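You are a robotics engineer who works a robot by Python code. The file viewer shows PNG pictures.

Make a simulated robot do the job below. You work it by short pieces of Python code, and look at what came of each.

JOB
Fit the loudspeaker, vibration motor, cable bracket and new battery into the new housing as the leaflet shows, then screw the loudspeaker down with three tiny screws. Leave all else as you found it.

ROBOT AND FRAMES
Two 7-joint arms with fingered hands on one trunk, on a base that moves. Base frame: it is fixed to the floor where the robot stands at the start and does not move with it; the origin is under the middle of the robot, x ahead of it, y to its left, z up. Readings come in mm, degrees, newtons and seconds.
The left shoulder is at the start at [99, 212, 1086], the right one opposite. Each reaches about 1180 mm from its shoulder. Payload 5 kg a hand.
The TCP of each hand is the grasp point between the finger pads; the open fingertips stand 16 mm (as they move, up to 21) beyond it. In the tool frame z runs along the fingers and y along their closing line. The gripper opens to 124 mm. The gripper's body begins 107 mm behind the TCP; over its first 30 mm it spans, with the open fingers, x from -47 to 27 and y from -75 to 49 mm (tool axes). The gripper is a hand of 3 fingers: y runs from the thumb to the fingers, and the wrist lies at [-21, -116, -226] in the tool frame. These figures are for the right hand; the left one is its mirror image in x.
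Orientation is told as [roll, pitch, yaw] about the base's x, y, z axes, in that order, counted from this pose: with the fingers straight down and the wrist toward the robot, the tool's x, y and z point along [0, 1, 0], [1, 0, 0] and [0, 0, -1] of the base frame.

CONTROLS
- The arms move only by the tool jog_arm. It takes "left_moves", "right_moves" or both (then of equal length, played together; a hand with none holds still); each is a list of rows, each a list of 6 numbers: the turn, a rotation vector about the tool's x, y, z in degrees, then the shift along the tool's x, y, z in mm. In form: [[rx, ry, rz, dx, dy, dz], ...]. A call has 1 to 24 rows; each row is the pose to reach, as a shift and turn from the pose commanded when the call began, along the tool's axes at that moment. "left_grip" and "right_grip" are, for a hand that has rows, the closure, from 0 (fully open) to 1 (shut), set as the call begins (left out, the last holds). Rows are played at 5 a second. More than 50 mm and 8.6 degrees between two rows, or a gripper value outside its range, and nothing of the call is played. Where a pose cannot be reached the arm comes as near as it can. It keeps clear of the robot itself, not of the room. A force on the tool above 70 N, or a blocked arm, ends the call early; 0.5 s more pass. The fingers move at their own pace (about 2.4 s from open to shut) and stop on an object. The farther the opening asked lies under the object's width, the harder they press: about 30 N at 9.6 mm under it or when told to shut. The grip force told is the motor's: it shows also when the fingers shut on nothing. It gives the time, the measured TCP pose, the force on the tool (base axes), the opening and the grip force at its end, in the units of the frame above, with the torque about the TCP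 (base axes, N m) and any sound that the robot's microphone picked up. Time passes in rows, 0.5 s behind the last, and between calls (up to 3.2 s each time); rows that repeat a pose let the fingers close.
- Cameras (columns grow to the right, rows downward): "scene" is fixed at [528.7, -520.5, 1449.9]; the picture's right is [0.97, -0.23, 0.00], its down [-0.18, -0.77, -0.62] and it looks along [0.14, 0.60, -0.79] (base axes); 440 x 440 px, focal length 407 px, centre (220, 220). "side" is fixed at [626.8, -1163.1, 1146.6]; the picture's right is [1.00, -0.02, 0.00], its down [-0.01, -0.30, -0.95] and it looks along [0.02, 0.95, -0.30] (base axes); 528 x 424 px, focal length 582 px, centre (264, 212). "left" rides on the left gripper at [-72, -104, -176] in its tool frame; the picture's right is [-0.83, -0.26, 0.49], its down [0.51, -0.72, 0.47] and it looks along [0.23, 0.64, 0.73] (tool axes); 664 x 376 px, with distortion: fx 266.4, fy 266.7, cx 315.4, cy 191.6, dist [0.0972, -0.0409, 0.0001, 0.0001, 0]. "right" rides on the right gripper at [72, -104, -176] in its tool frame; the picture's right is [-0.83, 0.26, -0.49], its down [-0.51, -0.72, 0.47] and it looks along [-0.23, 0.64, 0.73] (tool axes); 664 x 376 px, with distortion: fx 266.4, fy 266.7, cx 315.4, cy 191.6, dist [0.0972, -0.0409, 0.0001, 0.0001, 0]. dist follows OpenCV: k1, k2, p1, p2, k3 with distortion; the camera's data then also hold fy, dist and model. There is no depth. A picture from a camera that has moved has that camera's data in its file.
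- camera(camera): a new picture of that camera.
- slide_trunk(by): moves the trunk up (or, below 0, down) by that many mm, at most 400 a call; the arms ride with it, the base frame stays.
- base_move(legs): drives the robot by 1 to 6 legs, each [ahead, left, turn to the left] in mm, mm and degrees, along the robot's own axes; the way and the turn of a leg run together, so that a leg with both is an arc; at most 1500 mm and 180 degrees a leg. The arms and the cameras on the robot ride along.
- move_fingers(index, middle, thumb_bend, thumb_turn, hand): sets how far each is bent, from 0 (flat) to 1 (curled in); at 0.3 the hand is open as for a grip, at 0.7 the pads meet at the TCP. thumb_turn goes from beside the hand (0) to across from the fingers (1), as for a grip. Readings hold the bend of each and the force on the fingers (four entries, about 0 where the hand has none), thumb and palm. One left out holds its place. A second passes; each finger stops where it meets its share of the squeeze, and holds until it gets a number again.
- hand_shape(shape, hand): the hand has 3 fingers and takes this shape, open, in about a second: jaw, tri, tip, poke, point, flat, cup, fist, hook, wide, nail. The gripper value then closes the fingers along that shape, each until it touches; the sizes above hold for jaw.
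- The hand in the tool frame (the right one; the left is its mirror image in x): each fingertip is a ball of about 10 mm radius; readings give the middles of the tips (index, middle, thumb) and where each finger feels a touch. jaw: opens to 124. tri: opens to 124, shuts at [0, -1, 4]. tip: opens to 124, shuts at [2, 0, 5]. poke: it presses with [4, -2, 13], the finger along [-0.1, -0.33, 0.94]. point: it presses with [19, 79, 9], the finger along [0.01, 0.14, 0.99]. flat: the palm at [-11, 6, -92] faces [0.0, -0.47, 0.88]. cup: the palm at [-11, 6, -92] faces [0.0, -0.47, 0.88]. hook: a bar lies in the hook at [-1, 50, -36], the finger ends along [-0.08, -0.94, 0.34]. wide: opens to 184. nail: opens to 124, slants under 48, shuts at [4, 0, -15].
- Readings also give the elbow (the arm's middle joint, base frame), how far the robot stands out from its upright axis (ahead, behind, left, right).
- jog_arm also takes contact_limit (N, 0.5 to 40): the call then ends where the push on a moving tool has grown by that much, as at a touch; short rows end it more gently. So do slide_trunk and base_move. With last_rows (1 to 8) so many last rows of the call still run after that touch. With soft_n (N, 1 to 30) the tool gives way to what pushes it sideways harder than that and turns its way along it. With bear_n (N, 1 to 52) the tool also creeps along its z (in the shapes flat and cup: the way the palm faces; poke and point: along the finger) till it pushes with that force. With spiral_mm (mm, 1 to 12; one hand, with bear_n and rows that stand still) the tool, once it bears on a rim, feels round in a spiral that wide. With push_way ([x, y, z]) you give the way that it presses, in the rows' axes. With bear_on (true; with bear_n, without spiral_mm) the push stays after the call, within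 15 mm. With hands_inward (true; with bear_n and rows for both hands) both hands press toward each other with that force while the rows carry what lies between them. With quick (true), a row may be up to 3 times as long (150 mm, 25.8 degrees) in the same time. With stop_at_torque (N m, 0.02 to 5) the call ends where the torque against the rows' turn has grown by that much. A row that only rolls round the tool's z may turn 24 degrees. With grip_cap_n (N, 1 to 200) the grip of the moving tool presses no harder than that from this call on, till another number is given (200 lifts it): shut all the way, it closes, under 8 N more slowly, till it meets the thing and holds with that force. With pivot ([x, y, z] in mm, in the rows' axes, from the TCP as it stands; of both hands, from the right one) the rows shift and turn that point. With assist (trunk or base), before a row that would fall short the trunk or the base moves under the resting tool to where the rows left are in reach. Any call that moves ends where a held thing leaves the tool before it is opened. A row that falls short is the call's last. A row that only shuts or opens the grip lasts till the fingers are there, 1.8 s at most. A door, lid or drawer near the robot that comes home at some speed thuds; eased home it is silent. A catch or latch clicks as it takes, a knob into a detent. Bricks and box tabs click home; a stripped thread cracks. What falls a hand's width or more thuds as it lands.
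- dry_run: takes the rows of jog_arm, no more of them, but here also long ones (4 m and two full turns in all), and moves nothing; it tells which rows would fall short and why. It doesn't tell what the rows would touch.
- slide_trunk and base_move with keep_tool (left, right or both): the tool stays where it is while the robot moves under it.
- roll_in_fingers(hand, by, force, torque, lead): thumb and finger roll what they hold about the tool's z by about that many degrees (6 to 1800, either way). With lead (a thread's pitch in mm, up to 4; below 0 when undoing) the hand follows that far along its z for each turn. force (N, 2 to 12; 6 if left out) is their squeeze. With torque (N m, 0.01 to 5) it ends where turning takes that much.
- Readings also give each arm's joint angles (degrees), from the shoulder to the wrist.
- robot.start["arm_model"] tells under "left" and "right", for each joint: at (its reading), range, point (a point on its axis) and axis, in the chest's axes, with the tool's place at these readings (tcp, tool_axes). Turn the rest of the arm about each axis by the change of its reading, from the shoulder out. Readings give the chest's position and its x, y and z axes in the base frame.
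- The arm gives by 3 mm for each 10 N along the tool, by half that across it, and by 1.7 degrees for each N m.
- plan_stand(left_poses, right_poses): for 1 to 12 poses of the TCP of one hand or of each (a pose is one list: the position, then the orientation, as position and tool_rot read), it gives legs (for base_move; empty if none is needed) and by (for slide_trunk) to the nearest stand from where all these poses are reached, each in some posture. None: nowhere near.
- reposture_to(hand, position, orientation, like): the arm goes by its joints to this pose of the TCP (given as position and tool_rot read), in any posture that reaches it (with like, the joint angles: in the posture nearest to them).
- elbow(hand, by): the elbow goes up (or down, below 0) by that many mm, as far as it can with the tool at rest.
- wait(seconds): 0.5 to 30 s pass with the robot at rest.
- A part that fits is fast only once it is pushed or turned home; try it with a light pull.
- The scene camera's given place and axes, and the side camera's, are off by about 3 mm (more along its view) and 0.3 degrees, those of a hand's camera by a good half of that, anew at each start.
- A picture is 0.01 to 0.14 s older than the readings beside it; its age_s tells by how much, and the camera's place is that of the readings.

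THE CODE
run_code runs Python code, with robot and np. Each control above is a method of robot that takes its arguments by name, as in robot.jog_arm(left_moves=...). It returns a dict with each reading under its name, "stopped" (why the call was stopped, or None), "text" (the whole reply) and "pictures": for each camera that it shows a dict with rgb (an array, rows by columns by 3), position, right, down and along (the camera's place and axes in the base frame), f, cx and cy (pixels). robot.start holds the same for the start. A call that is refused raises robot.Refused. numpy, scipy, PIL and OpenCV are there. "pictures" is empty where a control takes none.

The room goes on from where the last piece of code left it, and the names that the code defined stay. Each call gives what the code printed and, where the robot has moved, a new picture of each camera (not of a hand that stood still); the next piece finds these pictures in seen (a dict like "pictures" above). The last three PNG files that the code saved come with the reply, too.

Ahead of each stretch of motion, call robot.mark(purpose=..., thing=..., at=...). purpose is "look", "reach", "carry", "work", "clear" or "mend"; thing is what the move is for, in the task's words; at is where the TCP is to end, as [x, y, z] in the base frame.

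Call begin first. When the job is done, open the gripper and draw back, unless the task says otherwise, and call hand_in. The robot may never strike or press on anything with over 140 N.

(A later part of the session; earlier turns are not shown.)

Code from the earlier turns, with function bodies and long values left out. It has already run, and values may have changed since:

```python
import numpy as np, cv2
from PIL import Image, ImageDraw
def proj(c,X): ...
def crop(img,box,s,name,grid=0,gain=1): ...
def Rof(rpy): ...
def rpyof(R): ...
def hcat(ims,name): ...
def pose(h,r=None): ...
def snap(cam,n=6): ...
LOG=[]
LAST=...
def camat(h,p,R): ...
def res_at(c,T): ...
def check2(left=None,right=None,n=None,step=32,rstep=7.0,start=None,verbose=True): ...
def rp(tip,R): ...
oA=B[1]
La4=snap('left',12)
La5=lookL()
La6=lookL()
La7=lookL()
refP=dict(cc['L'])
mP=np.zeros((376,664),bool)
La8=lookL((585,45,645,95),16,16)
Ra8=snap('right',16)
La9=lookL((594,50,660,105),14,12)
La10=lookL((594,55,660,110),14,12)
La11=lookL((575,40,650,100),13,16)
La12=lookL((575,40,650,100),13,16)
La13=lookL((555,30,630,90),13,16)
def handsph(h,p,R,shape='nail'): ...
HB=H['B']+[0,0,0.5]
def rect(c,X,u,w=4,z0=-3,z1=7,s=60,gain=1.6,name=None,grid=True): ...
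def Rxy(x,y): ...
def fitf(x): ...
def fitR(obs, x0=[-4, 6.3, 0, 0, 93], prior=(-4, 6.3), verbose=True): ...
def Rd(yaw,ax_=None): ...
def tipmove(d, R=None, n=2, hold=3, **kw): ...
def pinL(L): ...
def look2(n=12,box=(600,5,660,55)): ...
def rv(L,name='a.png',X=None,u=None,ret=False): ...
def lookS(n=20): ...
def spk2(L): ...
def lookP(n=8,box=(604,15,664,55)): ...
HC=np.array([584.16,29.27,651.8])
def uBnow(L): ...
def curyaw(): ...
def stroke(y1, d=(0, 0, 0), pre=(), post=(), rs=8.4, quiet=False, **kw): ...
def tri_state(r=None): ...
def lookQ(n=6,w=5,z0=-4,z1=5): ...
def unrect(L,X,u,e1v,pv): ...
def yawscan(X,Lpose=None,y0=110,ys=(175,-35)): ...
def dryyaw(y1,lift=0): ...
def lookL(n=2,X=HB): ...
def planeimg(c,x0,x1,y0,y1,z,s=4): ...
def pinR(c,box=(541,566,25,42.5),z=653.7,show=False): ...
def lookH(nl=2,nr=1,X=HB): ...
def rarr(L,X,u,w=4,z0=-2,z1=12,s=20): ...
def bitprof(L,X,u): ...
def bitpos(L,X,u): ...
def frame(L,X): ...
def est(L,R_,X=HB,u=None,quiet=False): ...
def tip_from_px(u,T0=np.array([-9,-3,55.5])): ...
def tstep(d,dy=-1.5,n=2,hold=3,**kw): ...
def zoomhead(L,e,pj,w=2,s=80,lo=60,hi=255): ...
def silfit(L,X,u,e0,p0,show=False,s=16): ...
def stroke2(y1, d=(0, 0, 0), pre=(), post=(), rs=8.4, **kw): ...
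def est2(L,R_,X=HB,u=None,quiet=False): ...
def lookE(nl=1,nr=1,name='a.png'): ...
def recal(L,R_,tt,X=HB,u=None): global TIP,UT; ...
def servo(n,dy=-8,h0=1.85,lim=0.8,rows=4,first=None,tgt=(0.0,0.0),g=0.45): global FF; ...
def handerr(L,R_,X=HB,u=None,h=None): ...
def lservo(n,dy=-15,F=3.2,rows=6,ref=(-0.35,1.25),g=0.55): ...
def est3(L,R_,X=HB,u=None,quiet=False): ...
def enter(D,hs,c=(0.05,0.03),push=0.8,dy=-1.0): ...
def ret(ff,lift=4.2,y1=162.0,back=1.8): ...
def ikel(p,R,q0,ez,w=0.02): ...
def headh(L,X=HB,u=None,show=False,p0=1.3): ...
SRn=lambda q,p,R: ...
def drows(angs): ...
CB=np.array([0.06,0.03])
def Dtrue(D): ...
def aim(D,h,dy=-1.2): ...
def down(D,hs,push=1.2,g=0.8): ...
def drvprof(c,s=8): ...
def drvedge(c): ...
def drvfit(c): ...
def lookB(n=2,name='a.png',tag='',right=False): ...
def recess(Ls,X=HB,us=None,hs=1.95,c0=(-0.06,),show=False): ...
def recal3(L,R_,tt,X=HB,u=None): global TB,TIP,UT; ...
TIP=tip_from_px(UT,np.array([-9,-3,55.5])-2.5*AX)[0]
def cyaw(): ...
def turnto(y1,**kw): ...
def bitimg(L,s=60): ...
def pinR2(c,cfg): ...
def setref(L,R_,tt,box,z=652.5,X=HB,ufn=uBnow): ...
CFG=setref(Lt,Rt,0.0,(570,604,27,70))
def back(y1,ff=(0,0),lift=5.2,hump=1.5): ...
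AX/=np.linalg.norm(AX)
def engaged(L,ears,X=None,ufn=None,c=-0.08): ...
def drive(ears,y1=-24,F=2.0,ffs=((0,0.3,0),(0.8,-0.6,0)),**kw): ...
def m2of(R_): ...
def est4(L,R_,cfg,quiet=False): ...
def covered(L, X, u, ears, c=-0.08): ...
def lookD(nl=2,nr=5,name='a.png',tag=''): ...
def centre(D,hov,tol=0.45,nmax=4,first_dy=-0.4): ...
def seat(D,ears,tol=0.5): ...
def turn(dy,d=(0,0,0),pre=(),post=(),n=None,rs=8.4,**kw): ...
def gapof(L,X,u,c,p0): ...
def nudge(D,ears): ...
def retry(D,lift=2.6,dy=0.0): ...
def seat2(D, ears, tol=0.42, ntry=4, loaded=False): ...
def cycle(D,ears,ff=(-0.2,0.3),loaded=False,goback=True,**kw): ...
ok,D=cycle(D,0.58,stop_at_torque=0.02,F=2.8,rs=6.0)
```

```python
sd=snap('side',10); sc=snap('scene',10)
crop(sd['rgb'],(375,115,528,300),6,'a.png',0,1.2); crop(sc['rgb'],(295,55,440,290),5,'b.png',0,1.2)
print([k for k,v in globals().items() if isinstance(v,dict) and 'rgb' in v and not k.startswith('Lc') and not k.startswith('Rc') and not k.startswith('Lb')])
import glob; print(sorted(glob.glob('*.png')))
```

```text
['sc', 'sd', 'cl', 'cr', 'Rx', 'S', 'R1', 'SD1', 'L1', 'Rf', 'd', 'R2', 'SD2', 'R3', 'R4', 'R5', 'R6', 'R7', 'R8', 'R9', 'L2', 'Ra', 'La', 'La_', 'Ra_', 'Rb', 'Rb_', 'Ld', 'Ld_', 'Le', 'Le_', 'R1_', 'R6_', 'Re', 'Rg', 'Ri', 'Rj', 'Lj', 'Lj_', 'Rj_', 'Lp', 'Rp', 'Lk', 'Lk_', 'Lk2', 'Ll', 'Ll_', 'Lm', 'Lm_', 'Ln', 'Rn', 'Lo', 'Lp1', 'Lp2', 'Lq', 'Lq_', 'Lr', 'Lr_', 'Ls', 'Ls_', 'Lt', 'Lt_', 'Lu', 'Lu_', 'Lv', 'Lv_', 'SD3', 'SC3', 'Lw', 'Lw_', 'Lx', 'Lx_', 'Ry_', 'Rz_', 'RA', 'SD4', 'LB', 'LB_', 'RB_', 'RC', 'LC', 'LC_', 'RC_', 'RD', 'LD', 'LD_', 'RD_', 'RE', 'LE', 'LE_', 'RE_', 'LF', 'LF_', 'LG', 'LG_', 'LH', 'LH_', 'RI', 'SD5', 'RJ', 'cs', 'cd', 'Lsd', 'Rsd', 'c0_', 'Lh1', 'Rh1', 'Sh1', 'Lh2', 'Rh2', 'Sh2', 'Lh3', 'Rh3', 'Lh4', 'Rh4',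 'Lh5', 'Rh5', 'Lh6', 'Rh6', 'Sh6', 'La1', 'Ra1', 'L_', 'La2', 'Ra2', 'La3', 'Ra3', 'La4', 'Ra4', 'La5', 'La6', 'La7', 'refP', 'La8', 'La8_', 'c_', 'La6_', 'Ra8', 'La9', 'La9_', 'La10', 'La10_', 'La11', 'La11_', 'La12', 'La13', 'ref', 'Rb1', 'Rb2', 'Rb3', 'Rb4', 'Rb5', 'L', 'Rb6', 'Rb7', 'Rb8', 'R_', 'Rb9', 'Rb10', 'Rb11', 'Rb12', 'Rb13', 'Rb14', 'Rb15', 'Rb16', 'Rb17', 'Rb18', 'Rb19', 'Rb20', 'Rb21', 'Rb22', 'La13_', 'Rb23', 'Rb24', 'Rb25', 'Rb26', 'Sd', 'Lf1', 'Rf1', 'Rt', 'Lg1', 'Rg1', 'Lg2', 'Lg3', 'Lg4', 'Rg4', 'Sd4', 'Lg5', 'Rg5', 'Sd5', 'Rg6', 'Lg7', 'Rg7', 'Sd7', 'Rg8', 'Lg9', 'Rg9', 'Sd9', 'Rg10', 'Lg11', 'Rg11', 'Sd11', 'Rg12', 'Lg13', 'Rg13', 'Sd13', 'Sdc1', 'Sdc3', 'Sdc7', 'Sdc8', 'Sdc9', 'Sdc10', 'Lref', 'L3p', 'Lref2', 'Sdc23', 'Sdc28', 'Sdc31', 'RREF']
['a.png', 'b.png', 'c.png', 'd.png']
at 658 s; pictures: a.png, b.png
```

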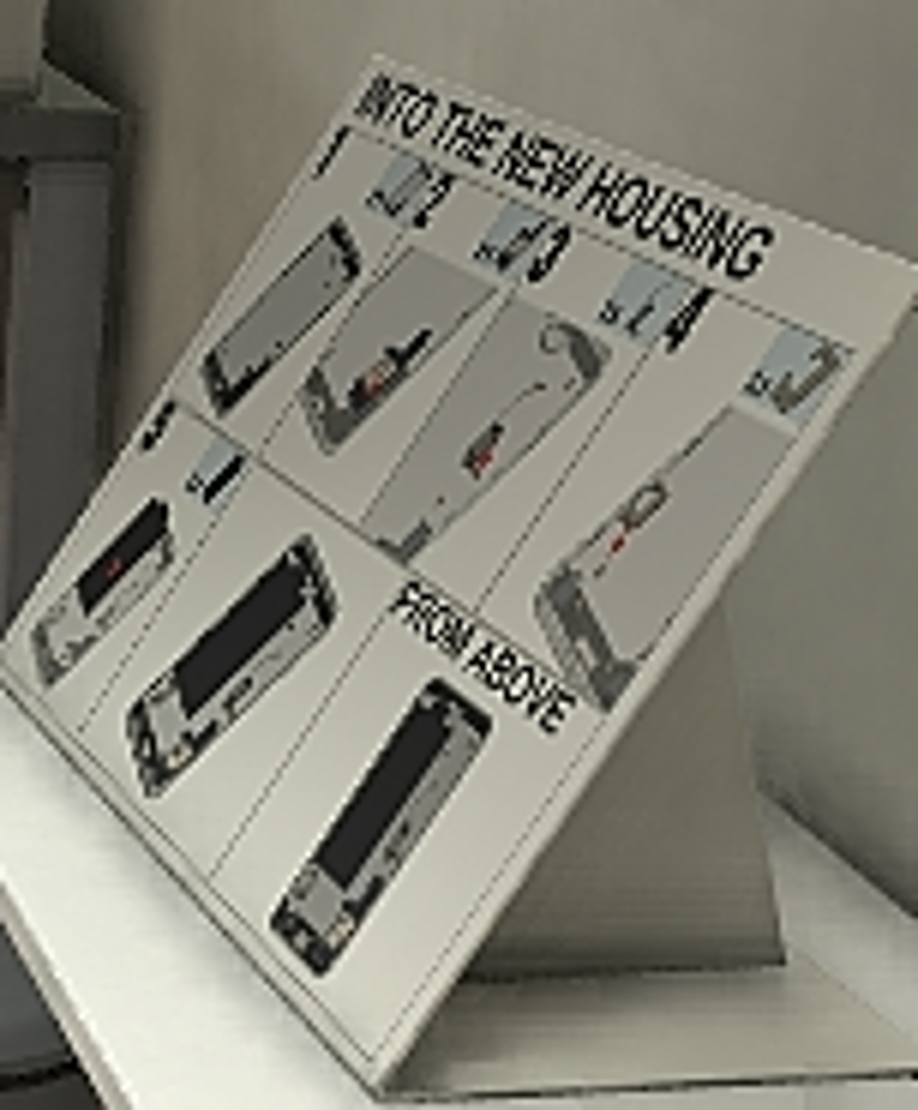

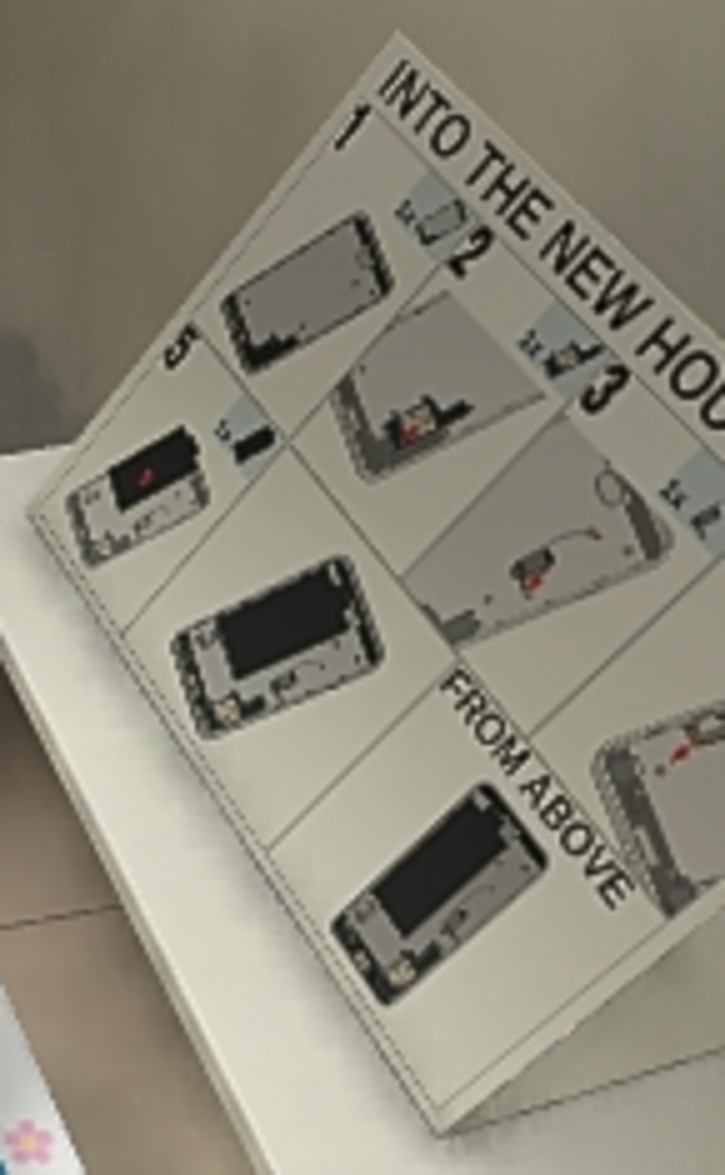

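```python
import inspect
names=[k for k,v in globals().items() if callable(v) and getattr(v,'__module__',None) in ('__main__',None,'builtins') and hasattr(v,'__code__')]
print(names)
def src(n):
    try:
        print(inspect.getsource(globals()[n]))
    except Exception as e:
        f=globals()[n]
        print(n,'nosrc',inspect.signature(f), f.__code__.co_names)
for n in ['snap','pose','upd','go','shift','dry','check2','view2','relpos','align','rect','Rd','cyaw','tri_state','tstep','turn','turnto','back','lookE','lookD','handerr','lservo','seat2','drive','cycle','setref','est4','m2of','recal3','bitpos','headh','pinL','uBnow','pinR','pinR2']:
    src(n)
```

```text
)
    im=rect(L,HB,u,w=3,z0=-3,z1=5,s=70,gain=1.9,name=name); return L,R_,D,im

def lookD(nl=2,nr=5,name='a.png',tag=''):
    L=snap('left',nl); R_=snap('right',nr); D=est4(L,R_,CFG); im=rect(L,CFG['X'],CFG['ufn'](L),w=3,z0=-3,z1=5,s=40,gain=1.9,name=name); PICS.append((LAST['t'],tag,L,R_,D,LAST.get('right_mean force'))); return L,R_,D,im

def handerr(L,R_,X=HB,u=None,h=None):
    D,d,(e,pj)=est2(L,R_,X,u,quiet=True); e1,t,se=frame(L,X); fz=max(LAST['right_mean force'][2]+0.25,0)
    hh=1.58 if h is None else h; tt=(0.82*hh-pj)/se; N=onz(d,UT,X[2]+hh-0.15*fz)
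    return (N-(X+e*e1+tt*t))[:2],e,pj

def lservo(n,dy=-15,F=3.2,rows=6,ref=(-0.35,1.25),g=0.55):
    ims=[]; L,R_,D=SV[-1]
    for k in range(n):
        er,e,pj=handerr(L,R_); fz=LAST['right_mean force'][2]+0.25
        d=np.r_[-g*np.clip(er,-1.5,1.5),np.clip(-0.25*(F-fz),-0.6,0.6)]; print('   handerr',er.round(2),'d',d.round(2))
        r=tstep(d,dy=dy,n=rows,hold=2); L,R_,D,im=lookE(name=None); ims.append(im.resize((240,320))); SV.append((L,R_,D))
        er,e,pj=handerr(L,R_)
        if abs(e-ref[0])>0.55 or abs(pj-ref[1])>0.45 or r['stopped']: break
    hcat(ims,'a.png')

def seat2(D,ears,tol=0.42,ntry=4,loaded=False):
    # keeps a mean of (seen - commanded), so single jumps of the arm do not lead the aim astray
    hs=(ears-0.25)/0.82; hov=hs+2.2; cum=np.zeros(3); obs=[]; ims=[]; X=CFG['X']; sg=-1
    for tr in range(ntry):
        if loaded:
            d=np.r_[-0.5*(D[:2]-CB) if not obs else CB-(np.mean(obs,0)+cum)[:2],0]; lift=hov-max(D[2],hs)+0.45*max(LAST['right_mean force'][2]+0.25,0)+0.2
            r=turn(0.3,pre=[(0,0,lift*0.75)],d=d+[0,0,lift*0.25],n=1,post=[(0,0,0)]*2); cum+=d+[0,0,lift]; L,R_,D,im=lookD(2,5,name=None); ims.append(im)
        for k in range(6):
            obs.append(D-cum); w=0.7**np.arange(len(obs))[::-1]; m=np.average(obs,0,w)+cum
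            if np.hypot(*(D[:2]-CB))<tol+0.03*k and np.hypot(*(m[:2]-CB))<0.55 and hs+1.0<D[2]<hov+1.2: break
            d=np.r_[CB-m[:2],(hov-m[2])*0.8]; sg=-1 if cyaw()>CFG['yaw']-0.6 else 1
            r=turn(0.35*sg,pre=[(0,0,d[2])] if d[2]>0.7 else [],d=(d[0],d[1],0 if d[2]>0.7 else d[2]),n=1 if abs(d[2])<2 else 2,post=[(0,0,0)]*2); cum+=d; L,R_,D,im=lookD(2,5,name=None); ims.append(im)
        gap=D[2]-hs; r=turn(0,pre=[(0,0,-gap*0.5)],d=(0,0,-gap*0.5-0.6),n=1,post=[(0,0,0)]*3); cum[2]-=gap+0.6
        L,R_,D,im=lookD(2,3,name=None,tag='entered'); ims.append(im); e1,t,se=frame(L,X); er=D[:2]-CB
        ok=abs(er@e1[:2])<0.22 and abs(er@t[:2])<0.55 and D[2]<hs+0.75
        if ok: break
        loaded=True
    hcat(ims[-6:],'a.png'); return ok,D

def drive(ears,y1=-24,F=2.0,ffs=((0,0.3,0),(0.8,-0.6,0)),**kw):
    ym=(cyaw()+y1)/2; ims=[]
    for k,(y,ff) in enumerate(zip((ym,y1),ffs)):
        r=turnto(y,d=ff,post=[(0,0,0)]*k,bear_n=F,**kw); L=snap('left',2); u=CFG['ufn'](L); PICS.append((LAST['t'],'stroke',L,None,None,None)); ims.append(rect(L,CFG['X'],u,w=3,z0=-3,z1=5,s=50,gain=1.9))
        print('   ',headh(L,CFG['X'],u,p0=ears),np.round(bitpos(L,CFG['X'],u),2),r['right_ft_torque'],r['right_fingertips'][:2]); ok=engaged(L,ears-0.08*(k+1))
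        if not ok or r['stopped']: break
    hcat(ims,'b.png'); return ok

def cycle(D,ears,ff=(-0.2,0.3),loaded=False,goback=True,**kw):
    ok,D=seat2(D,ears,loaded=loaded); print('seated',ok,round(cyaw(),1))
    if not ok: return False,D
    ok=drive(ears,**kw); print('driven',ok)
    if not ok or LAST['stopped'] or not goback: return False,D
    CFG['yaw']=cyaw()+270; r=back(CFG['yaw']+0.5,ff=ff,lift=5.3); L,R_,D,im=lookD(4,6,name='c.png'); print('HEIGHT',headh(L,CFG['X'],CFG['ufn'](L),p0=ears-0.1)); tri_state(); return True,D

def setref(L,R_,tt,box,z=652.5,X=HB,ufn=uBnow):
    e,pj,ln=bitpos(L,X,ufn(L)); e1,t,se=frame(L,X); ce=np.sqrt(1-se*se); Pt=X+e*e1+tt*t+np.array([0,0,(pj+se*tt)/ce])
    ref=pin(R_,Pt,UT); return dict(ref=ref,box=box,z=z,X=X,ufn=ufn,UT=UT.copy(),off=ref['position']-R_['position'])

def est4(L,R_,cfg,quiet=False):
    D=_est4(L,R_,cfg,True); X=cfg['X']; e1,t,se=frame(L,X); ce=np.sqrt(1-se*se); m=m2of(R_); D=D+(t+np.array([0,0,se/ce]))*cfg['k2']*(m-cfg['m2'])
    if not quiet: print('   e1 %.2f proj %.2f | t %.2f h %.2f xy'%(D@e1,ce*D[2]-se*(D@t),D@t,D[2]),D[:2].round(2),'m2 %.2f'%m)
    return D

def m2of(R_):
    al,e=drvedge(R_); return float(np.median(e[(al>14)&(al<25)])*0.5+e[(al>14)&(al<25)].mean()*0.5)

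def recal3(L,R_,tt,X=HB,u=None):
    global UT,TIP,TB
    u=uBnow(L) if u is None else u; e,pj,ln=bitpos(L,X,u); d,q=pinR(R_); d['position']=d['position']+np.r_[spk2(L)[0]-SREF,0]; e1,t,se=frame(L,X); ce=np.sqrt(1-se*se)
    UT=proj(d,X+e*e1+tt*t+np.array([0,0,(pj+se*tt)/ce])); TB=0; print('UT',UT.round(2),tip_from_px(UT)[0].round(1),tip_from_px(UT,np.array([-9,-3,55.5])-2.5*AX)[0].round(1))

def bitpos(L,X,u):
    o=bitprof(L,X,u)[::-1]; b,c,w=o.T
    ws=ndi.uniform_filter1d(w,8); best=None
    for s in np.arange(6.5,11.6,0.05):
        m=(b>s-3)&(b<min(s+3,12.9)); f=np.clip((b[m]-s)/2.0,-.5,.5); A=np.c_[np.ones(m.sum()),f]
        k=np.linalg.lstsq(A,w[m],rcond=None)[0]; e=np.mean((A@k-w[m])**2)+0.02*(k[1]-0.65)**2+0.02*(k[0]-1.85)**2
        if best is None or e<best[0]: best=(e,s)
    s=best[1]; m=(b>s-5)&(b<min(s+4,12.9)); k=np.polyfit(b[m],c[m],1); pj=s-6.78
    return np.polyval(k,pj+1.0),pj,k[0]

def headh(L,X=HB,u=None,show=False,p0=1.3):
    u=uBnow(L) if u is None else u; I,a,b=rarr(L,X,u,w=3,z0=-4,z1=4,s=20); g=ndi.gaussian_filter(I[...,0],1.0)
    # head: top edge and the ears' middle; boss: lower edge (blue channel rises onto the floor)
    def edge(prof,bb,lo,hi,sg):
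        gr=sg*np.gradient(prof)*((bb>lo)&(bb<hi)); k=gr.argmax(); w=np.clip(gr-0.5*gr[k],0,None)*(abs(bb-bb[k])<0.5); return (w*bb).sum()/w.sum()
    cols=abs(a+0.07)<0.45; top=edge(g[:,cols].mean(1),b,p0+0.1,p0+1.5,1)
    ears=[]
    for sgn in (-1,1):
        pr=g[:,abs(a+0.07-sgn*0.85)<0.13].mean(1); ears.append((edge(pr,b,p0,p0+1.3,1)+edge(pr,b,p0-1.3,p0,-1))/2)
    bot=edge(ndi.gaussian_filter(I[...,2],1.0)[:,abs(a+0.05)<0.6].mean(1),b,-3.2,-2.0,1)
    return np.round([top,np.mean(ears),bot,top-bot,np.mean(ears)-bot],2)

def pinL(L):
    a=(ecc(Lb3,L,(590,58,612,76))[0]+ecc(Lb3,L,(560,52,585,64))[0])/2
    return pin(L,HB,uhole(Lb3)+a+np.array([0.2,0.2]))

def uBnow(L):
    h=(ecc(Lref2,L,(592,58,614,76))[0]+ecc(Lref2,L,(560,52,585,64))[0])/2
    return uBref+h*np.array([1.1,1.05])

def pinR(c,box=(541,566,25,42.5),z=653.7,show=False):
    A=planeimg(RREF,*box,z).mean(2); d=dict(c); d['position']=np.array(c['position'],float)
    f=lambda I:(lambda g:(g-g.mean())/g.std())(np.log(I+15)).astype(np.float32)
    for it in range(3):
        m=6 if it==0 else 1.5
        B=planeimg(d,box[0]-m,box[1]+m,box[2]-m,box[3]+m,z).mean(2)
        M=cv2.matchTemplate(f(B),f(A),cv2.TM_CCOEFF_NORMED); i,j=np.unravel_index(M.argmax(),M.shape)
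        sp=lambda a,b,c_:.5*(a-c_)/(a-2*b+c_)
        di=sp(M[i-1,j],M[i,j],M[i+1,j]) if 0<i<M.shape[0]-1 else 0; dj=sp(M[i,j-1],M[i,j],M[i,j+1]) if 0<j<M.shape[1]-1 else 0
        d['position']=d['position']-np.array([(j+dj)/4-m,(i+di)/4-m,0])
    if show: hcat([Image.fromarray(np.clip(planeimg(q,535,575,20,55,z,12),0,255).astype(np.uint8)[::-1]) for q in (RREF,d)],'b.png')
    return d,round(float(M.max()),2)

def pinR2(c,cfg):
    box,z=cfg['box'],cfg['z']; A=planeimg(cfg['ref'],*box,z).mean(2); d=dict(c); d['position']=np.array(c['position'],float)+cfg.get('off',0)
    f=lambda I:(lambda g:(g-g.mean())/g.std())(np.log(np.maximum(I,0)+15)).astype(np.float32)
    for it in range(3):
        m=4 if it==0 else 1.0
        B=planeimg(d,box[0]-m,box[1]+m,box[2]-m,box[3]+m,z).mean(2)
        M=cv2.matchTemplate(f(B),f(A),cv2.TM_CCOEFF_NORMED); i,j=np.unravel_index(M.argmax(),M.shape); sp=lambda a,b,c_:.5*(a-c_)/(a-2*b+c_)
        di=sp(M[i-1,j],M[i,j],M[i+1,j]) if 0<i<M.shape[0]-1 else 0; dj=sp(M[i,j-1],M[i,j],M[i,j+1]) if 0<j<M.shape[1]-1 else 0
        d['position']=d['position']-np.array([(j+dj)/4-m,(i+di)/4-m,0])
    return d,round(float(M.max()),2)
at 658 s; pictures: none, as the robot has not moved
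```

```python
Ls=snap('left',4); Rs=snap('right',4); Sc=snap('scene',4); Sd=snap('side',2)
def sv(c,name,s=2,gain=1.4):
    Image.fromarray(np.clip(np.asarray(c['rgb'],float)*gain,0,255).astype(np.uint8)).resize((int(c['rgb'].shape[1]*s),int(c['rgb'].shape[0]*s)),Image.BICUBIC).save(name)
sv(Ls,'a.png'); sv(Rs,'b.png'); sv(Sc,'c.png',2,1.0)
print(pose('left')[0],rpyof(pose('left')[1]),pose('right')[0],rpyof(pose('right')[1]),LAST['left_joint angles'],LAST['right_joint angles'])
print(HB,HC,TIP,AX,oA.keys()); print({k:LAST[k] for k in LAST if k not in('text','pictures')})
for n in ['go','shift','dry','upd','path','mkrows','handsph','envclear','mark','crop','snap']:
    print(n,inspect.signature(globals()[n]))
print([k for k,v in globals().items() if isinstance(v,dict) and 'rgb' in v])
```

```text
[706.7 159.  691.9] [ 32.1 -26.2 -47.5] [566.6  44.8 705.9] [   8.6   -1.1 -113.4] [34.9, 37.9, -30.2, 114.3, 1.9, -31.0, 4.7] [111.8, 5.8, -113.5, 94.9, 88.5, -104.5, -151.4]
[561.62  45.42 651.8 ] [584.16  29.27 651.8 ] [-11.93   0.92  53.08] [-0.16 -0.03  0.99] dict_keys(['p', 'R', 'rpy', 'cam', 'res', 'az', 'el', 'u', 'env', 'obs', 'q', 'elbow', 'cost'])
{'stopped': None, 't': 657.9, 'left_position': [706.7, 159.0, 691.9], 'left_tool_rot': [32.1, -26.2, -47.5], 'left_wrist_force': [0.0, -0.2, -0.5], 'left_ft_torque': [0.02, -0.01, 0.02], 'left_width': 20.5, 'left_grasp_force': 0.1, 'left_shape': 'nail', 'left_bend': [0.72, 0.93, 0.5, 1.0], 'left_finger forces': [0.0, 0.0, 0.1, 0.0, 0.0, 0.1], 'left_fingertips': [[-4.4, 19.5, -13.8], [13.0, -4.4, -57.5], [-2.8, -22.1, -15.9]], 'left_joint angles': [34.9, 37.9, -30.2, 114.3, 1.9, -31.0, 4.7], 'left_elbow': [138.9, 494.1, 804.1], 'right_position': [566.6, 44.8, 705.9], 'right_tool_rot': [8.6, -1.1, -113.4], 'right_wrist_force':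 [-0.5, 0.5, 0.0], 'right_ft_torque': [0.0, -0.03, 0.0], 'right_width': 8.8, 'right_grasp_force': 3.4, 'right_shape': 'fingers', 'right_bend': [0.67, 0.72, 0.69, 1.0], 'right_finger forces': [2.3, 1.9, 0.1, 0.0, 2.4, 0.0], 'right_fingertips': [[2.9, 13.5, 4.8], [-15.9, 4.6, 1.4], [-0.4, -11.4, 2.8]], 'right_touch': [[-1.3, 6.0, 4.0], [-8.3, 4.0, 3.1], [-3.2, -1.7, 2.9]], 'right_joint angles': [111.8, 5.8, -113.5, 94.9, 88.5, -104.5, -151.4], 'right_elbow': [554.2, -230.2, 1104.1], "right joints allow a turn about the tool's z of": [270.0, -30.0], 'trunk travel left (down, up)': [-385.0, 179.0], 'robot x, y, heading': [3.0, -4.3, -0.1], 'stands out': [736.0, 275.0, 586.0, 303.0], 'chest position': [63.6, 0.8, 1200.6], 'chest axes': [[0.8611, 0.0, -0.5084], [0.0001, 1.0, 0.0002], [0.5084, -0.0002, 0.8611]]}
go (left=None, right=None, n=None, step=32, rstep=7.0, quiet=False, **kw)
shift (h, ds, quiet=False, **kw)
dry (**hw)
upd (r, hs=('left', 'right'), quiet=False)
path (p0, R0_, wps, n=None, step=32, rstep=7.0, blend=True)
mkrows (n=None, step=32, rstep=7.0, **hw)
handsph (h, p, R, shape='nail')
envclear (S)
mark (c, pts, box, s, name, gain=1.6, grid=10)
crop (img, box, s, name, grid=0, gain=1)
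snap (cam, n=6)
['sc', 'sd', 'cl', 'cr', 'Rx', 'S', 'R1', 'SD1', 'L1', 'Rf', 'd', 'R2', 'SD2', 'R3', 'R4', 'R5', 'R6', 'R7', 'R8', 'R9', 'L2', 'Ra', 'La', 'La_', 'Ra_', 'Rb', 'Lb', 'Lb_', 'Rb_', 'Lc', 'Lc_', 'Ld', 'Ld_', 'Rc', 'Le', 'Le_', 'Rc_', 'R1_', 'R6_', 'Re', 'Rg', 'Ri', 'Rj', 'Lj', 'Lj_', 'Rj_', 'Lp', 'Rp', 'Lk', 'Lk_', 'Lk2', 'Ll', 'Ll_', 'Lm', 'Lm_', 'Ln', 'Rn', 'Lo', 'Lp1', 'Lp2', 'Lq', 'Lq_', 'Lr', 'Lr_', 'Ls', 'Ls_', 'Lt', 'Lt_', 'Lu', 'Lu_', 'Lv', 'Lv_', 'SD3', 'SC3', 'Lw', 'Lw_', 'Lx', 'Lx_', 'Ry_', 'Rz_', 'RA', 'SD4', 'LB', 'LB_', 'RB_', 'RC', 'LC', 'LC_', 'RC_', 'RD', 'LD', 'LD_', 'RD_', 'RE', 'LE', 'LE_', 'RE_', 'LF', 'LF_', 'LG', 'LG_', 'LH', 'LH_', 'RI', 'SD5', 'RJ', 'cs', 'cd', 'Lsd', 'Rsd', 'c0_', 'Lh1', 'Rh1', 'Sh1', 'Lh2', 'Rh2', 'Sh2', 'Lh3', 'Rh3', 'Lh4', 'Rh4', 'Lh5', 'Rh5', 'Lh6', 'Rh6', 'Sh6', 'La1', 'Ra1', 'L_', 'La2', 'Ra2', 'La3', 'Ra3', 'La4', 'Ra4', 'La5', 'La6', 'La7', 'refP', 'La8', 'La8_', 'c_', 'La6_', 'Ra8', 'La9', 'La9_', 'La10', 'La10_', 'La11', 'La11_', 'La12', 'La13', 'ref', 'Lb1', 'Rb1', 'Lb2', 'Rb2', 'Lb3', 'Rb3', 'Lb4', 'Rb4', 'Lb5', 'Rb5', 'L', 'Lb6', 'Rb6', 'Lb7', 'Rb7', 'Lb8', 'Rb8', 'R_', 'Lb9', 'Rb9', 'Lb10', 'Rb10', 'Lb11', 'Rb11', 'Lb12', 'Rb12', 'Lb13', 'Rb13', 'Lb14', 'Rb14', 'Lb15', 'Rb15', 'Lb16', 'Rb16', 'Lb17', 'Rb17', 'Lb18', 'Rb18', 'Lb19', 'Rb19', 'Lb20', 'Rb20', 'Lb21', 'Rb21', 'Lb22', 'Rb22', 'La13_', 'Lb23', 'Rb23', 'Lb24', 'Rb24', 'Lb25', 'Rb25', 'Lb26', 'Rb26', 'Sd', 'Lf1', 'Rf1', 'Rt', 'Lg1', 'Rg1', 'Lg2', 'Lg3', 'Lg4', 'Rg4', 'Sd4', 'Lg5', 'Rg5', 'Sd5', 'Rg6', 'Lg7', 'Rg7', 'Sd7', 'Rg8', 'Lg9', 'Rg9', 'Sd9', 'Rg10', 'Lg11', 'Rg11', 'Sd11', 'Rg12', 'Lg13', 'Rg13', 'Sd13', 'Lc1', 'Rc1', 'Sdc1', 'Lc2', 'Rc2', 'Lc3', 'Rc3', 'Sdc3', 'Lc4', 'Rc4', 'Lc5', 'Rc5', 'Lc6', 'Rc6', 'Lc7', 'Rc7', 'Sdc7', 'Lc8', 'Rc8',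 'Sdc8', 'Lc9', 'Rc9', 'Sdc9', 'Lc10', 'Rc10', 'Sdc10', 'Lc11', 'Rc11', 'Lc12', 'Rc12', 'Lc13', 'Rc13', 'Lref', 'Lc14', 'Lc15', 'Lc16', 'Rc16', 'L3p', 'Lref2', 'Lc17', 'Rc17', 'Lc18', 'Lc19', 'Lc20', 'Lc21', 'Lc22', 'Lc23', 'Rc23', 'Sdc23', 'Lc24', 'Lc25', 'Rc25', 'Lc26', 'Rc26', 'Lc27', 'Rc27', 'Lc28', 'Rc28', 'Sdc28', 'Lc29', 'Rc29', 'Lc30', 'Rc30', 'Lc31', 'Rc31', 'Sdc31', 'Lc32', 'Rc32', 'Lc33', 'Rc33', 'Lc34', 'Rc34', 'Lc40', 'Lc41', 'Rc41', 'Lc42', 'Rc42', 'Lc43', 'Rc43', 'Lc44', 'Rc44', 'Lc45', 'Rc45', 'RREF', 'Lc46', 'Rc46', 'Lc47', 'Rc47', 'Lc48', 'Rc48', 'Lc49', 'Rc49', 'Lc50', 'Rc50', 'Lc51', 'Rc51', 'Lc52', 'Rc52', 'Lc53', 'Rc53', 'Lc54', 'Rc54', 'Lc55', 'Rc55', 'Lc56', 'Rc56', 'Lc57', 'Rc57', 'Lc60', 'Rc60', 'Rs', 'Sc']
at 658 s; pictures: a.png, b.png, c.png
```

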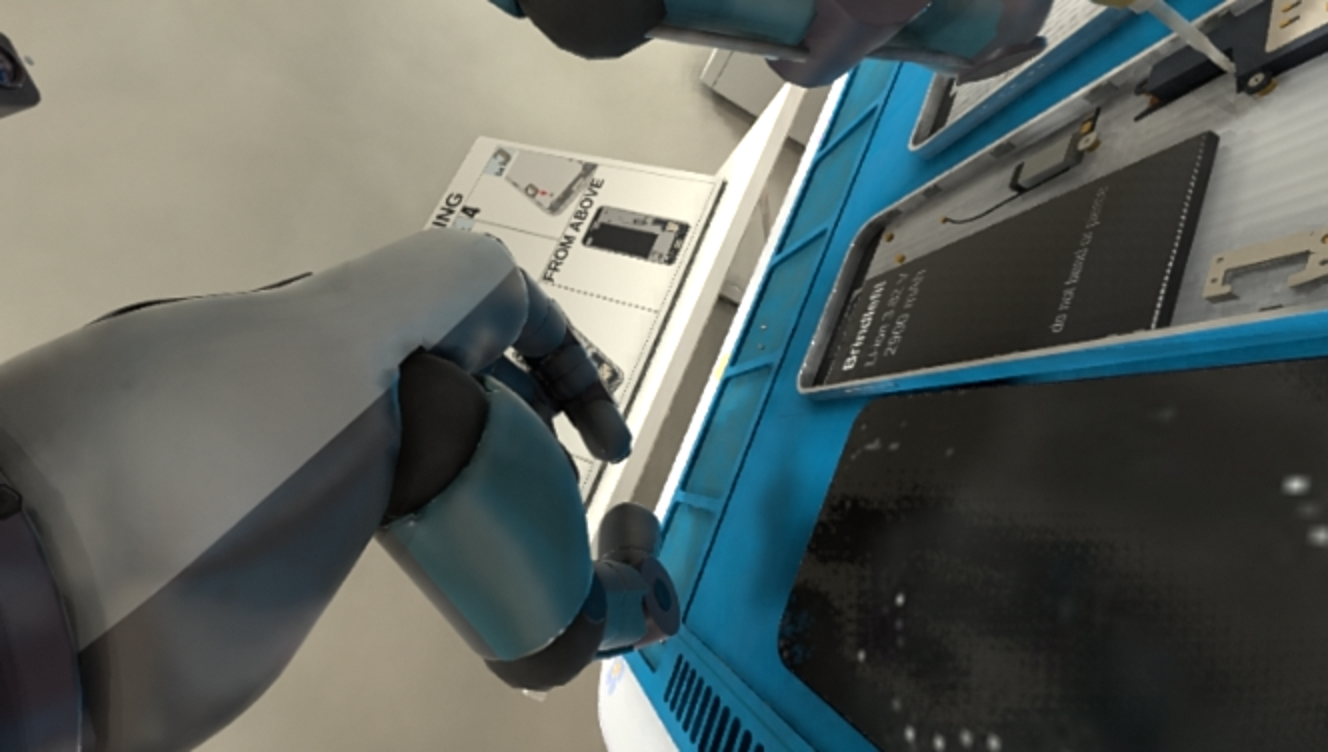

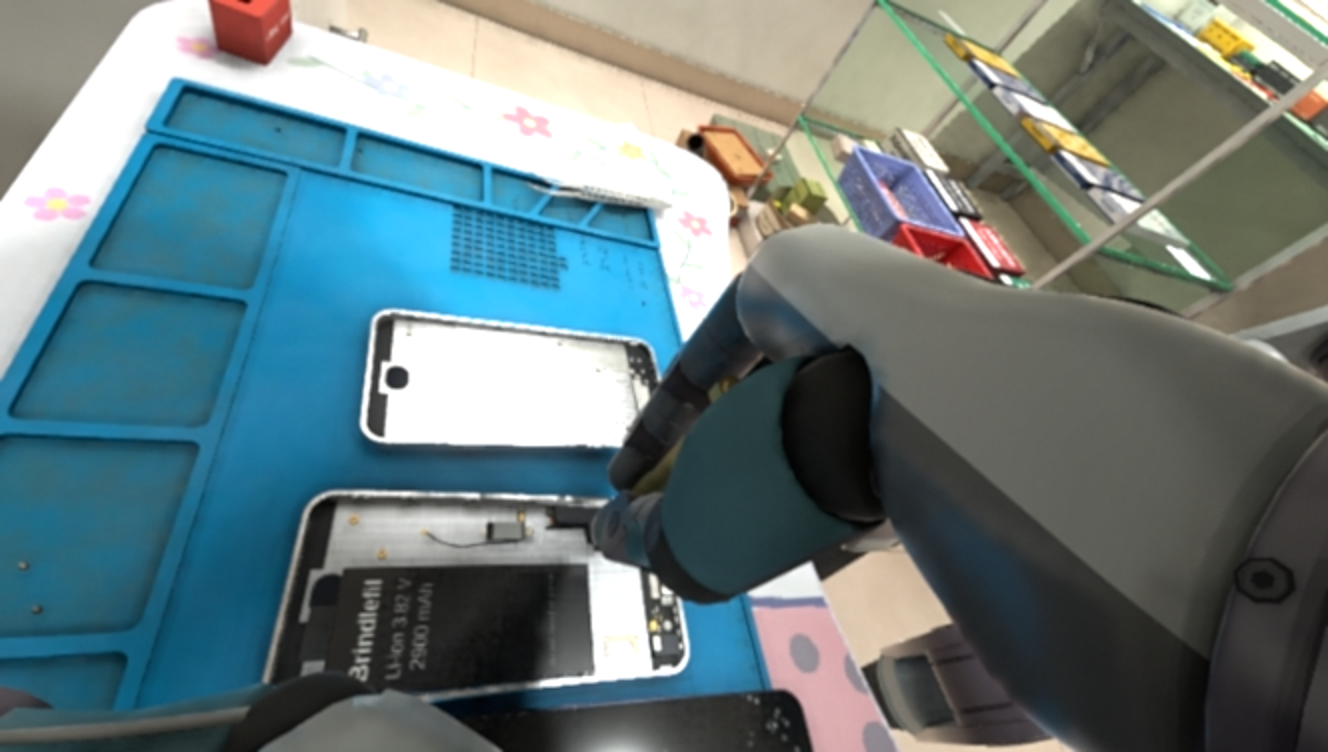

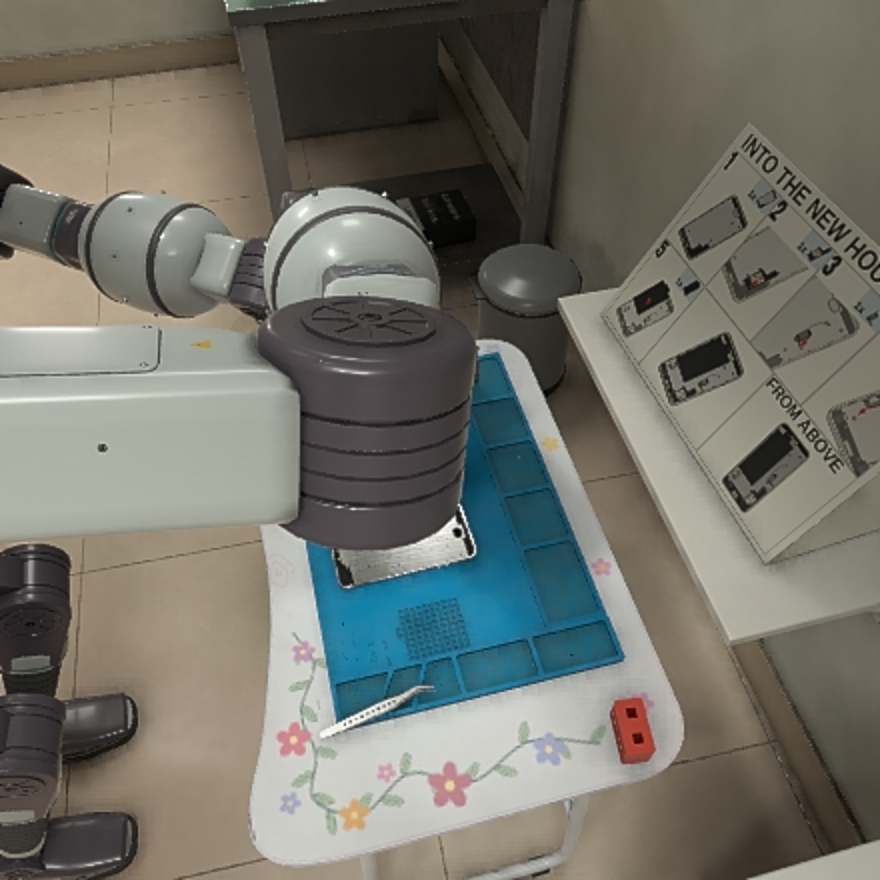

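```python
def cr(c,X,hw=45,hh=35,s=5,gain=1.6):
    u=proj(c,np.array(X,float)); x0=int(np.clip(u[0]-hw,0,664-2*hw)); y0=int(np.clip(u[1]-hh,0,376-2*hh))
    return Image.fromarray(np.clip(np.asarray(c['rgb'],float)[y0:y0+2*hh,x0:x0+2*hw]*gain,0,255).astype(np.uint8)).resize((2*hw*s,2*hh*s),Image.BICUBIC)
def grid(ims,nc,name):
    w=max(i.width for i in ims); h=max(i.height for i in ims); nr=-(-len(ims)//nc); o=Image.new('RGB',(w*nc,h*nr))
    for k,i in enumerate(ims): o.paste(i,((k%nc)*w,(k//nc)*h))
    o.save(name)
grid([cr(c,(722,163,651),s=4) for c in (La4,La5,La6,La7,La8,La9,La10,La11,La12,La13)],4,'a.png')
sv(refP,'b.png'); sv(Ra8,'c.png')
for c in (La4,La8,La13,refP,Ra8): print(np.round(c['position'],1))
print(oA)
```

```text
[648.  153.8 701. ]
[648.  153.9 701. ]
[648.  153.9 701. ]
[648.  153.2 702.1]
[601.4 127.9 925.7]
{'p': array([757.21, 337.96, 663.93]), 'R': array([[-0.41,  0.87,  0.26],
       [ 0.74,  0.14,  0.66],
       [ 0.54,  0.46, -0.7 ]]), 'rpy': array([ 37.74, -27.64,   9.19]), 'cam': array([649.  , 153.65, 699.96]), 'res': np.float64(0.1893385310246668), 'az': np.float64(-173.8111204162751), 'el': np.float64(31.388716458331746), 'u': array([586.08,  46.34]), 'env': np.float64(21.80668433013163), 'obs': np.float64(29.89946954419422), 'q': array([ 40.09,  21.38, -24.81,  98.83, -45.82, -69.94,  40.49]), 'elbow': array([185.88, 372.21, 750.93]), 'cost': np.float64(29.28313626898939)}
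at 658 s; pictures: a.png, b.png, c.png
```

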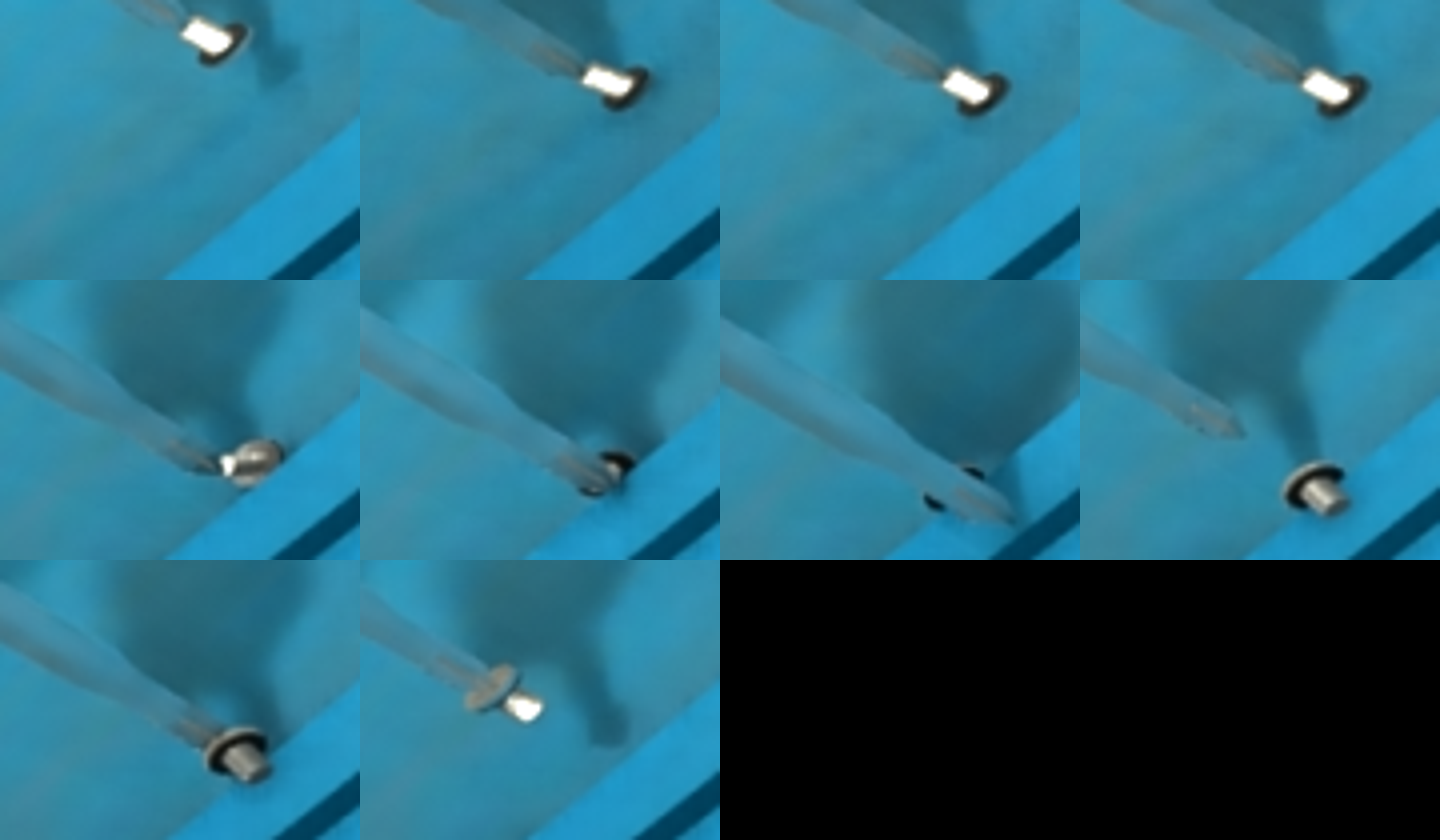

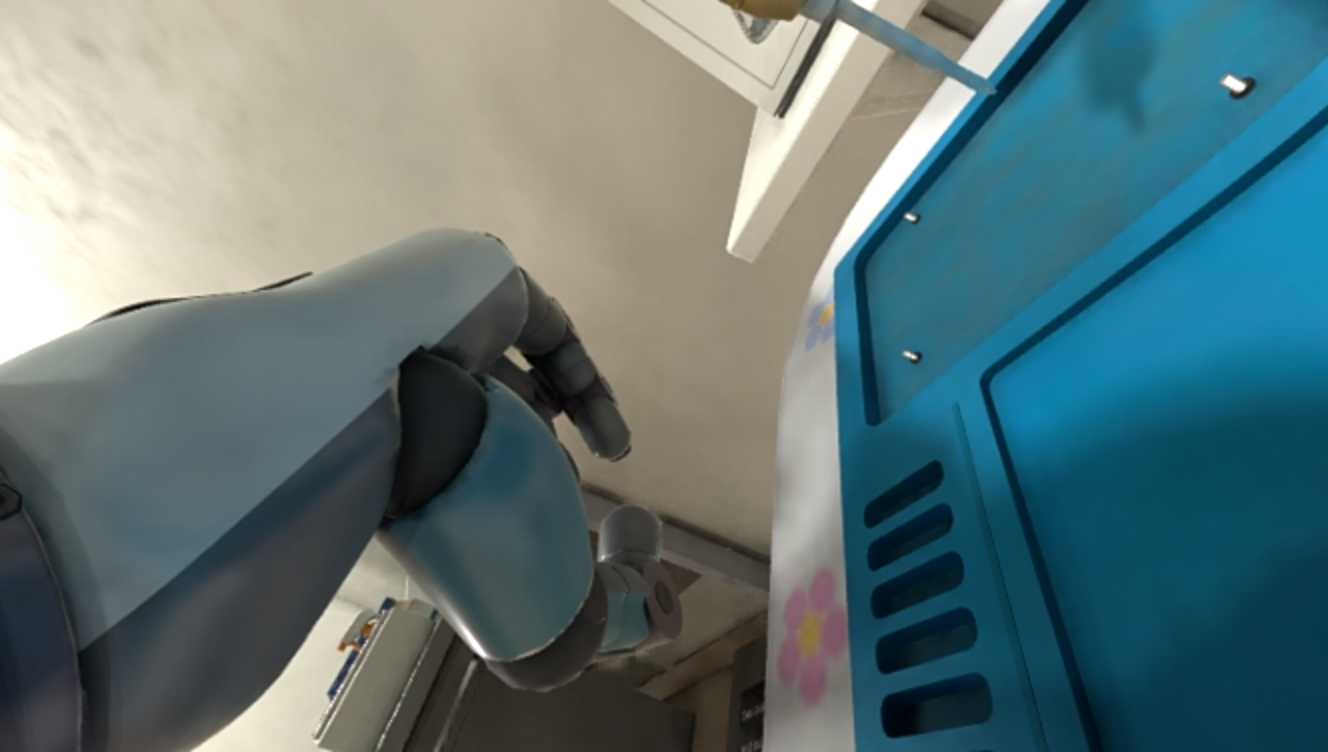

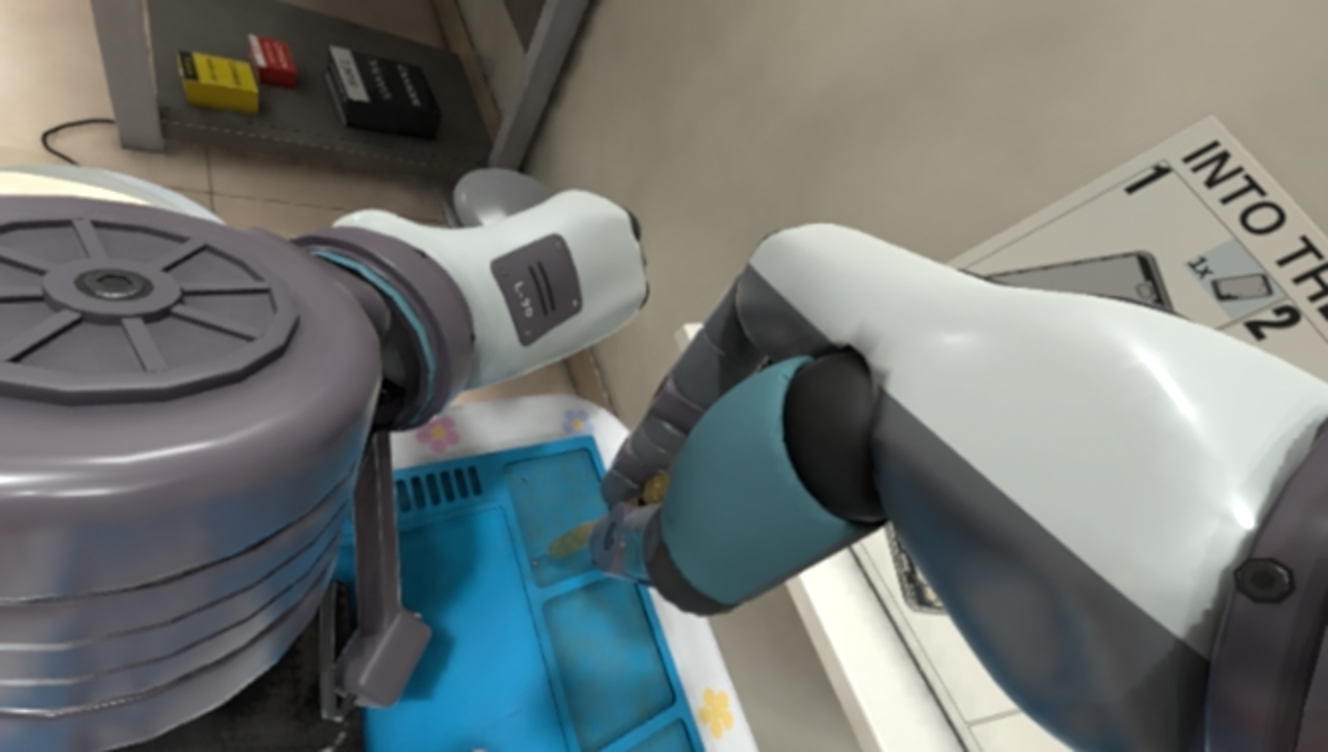

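```python
p,R=pose('right'); print('old',(p+R@TIP).round(2))
TIP=TIP-5.5*AX; print(TIP,(p+R@TIP).round(2))
print(np.round(bitpos(Ls,HB,uBnow(Ls)),2), m2of(Rs))
rect(Ls,HB,uBnow(Ls),w=5,z0=-3,z1=14,s=40,name='a.png')
SB=np.array([727.7,207.0,649.]); SC_=np.array([768.2,202.2,649.])
for dxy in ((3,40,0),(3,36,-2),(6,44,0)):
    pL=oA['p']+np.array(dxy)+[0,0,2]; c=camat('left',pL,oA['R']); print(dxy,c['position'].round(0),proj(c,np.array([SB,SC_,[714,207,652],[714,202,652],[711,202,652],[727.7,207,665]])).round(0).tolist(),round(res_at(c,SB),2),round(res_at(c,SC_),2))
pL=oA['p']+np.array([3,40,2.])
pl,Rl=pose('left')
for yw in (50,100,160):
    LW=[(pl+[-3,25,25],Rl),(np.array([735,295,722.]),Rof([36,-28,-12])),(pL+[0,0,15],oA['R']),(pL,oA['R'])]
    ys=np.linspace(246.7,yw,5)
    RW=[(rp(t,Rd(y)),Rd(y)) for t,y in zip(([563,45,685],[620,60,695],[690,150,690],[727.7,207,662]),ys[1:])]
    try: st=check2(LW,RW)
    except Exception as e: print('err',e)
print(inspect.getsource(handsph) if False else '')
```

```text
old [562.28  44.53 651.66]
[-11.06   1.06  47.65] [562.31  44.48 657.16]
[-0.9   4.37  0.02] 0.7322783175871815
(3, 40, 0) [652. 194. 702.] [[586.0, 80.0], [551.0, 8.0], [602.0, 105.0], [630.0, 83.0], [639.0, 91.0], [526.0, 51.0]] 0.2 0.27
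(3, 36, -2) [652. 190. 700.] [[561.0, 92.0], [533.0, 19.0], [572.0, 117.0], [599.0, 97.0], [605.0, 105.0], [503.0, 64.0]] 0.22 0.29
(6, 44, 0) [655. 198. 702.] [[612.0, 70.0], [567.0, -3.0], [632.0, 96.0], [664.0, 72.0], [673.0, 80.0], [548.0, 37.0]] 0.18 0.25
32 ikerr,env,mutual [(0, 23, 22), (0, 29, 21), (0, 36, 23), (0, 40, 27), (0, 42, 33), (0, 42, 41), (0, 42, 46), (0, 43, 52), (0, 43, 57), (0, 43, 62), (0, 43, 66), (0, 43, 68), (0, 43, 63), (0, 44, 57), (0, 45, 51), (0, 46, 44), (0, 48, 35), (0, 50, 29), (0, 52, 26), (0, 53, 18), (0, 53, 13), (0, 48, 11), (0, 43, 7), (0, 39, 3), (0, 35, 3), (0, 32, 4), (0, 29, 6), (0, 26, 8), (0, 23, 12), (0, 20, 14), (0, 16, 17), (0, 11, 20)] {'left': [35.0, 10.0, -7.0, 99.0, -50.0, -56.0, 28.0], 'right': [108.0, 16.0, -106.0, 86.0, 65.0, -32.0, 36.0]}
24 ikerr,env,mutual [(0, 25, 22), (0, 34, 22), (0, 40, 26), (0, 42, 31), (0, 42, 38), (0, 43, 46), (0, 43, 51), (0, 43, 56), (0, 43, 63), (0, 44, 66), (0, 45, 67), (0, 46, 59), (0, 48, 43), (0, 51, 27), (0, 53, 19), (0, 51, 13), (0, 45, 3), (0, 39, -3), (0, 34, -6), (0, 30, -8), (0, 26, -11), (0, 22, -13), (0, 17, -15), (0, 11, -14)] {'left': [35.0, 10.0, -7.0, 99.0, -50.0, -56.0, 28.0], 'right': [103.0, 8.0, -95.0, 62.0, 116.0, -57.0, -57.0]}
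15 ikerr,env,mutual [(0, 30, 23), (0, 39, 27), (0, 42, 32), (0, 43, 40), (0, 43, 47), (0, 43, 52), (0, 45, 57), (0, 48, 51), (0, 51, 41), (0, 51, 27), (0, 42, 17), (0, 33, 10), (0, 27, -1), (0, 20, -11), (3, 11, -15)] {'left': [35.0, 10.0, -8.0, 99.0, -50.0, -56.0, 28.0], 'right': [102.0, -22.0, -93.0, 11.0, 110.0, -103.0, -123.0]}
at 658 s; pictures: a.png
```

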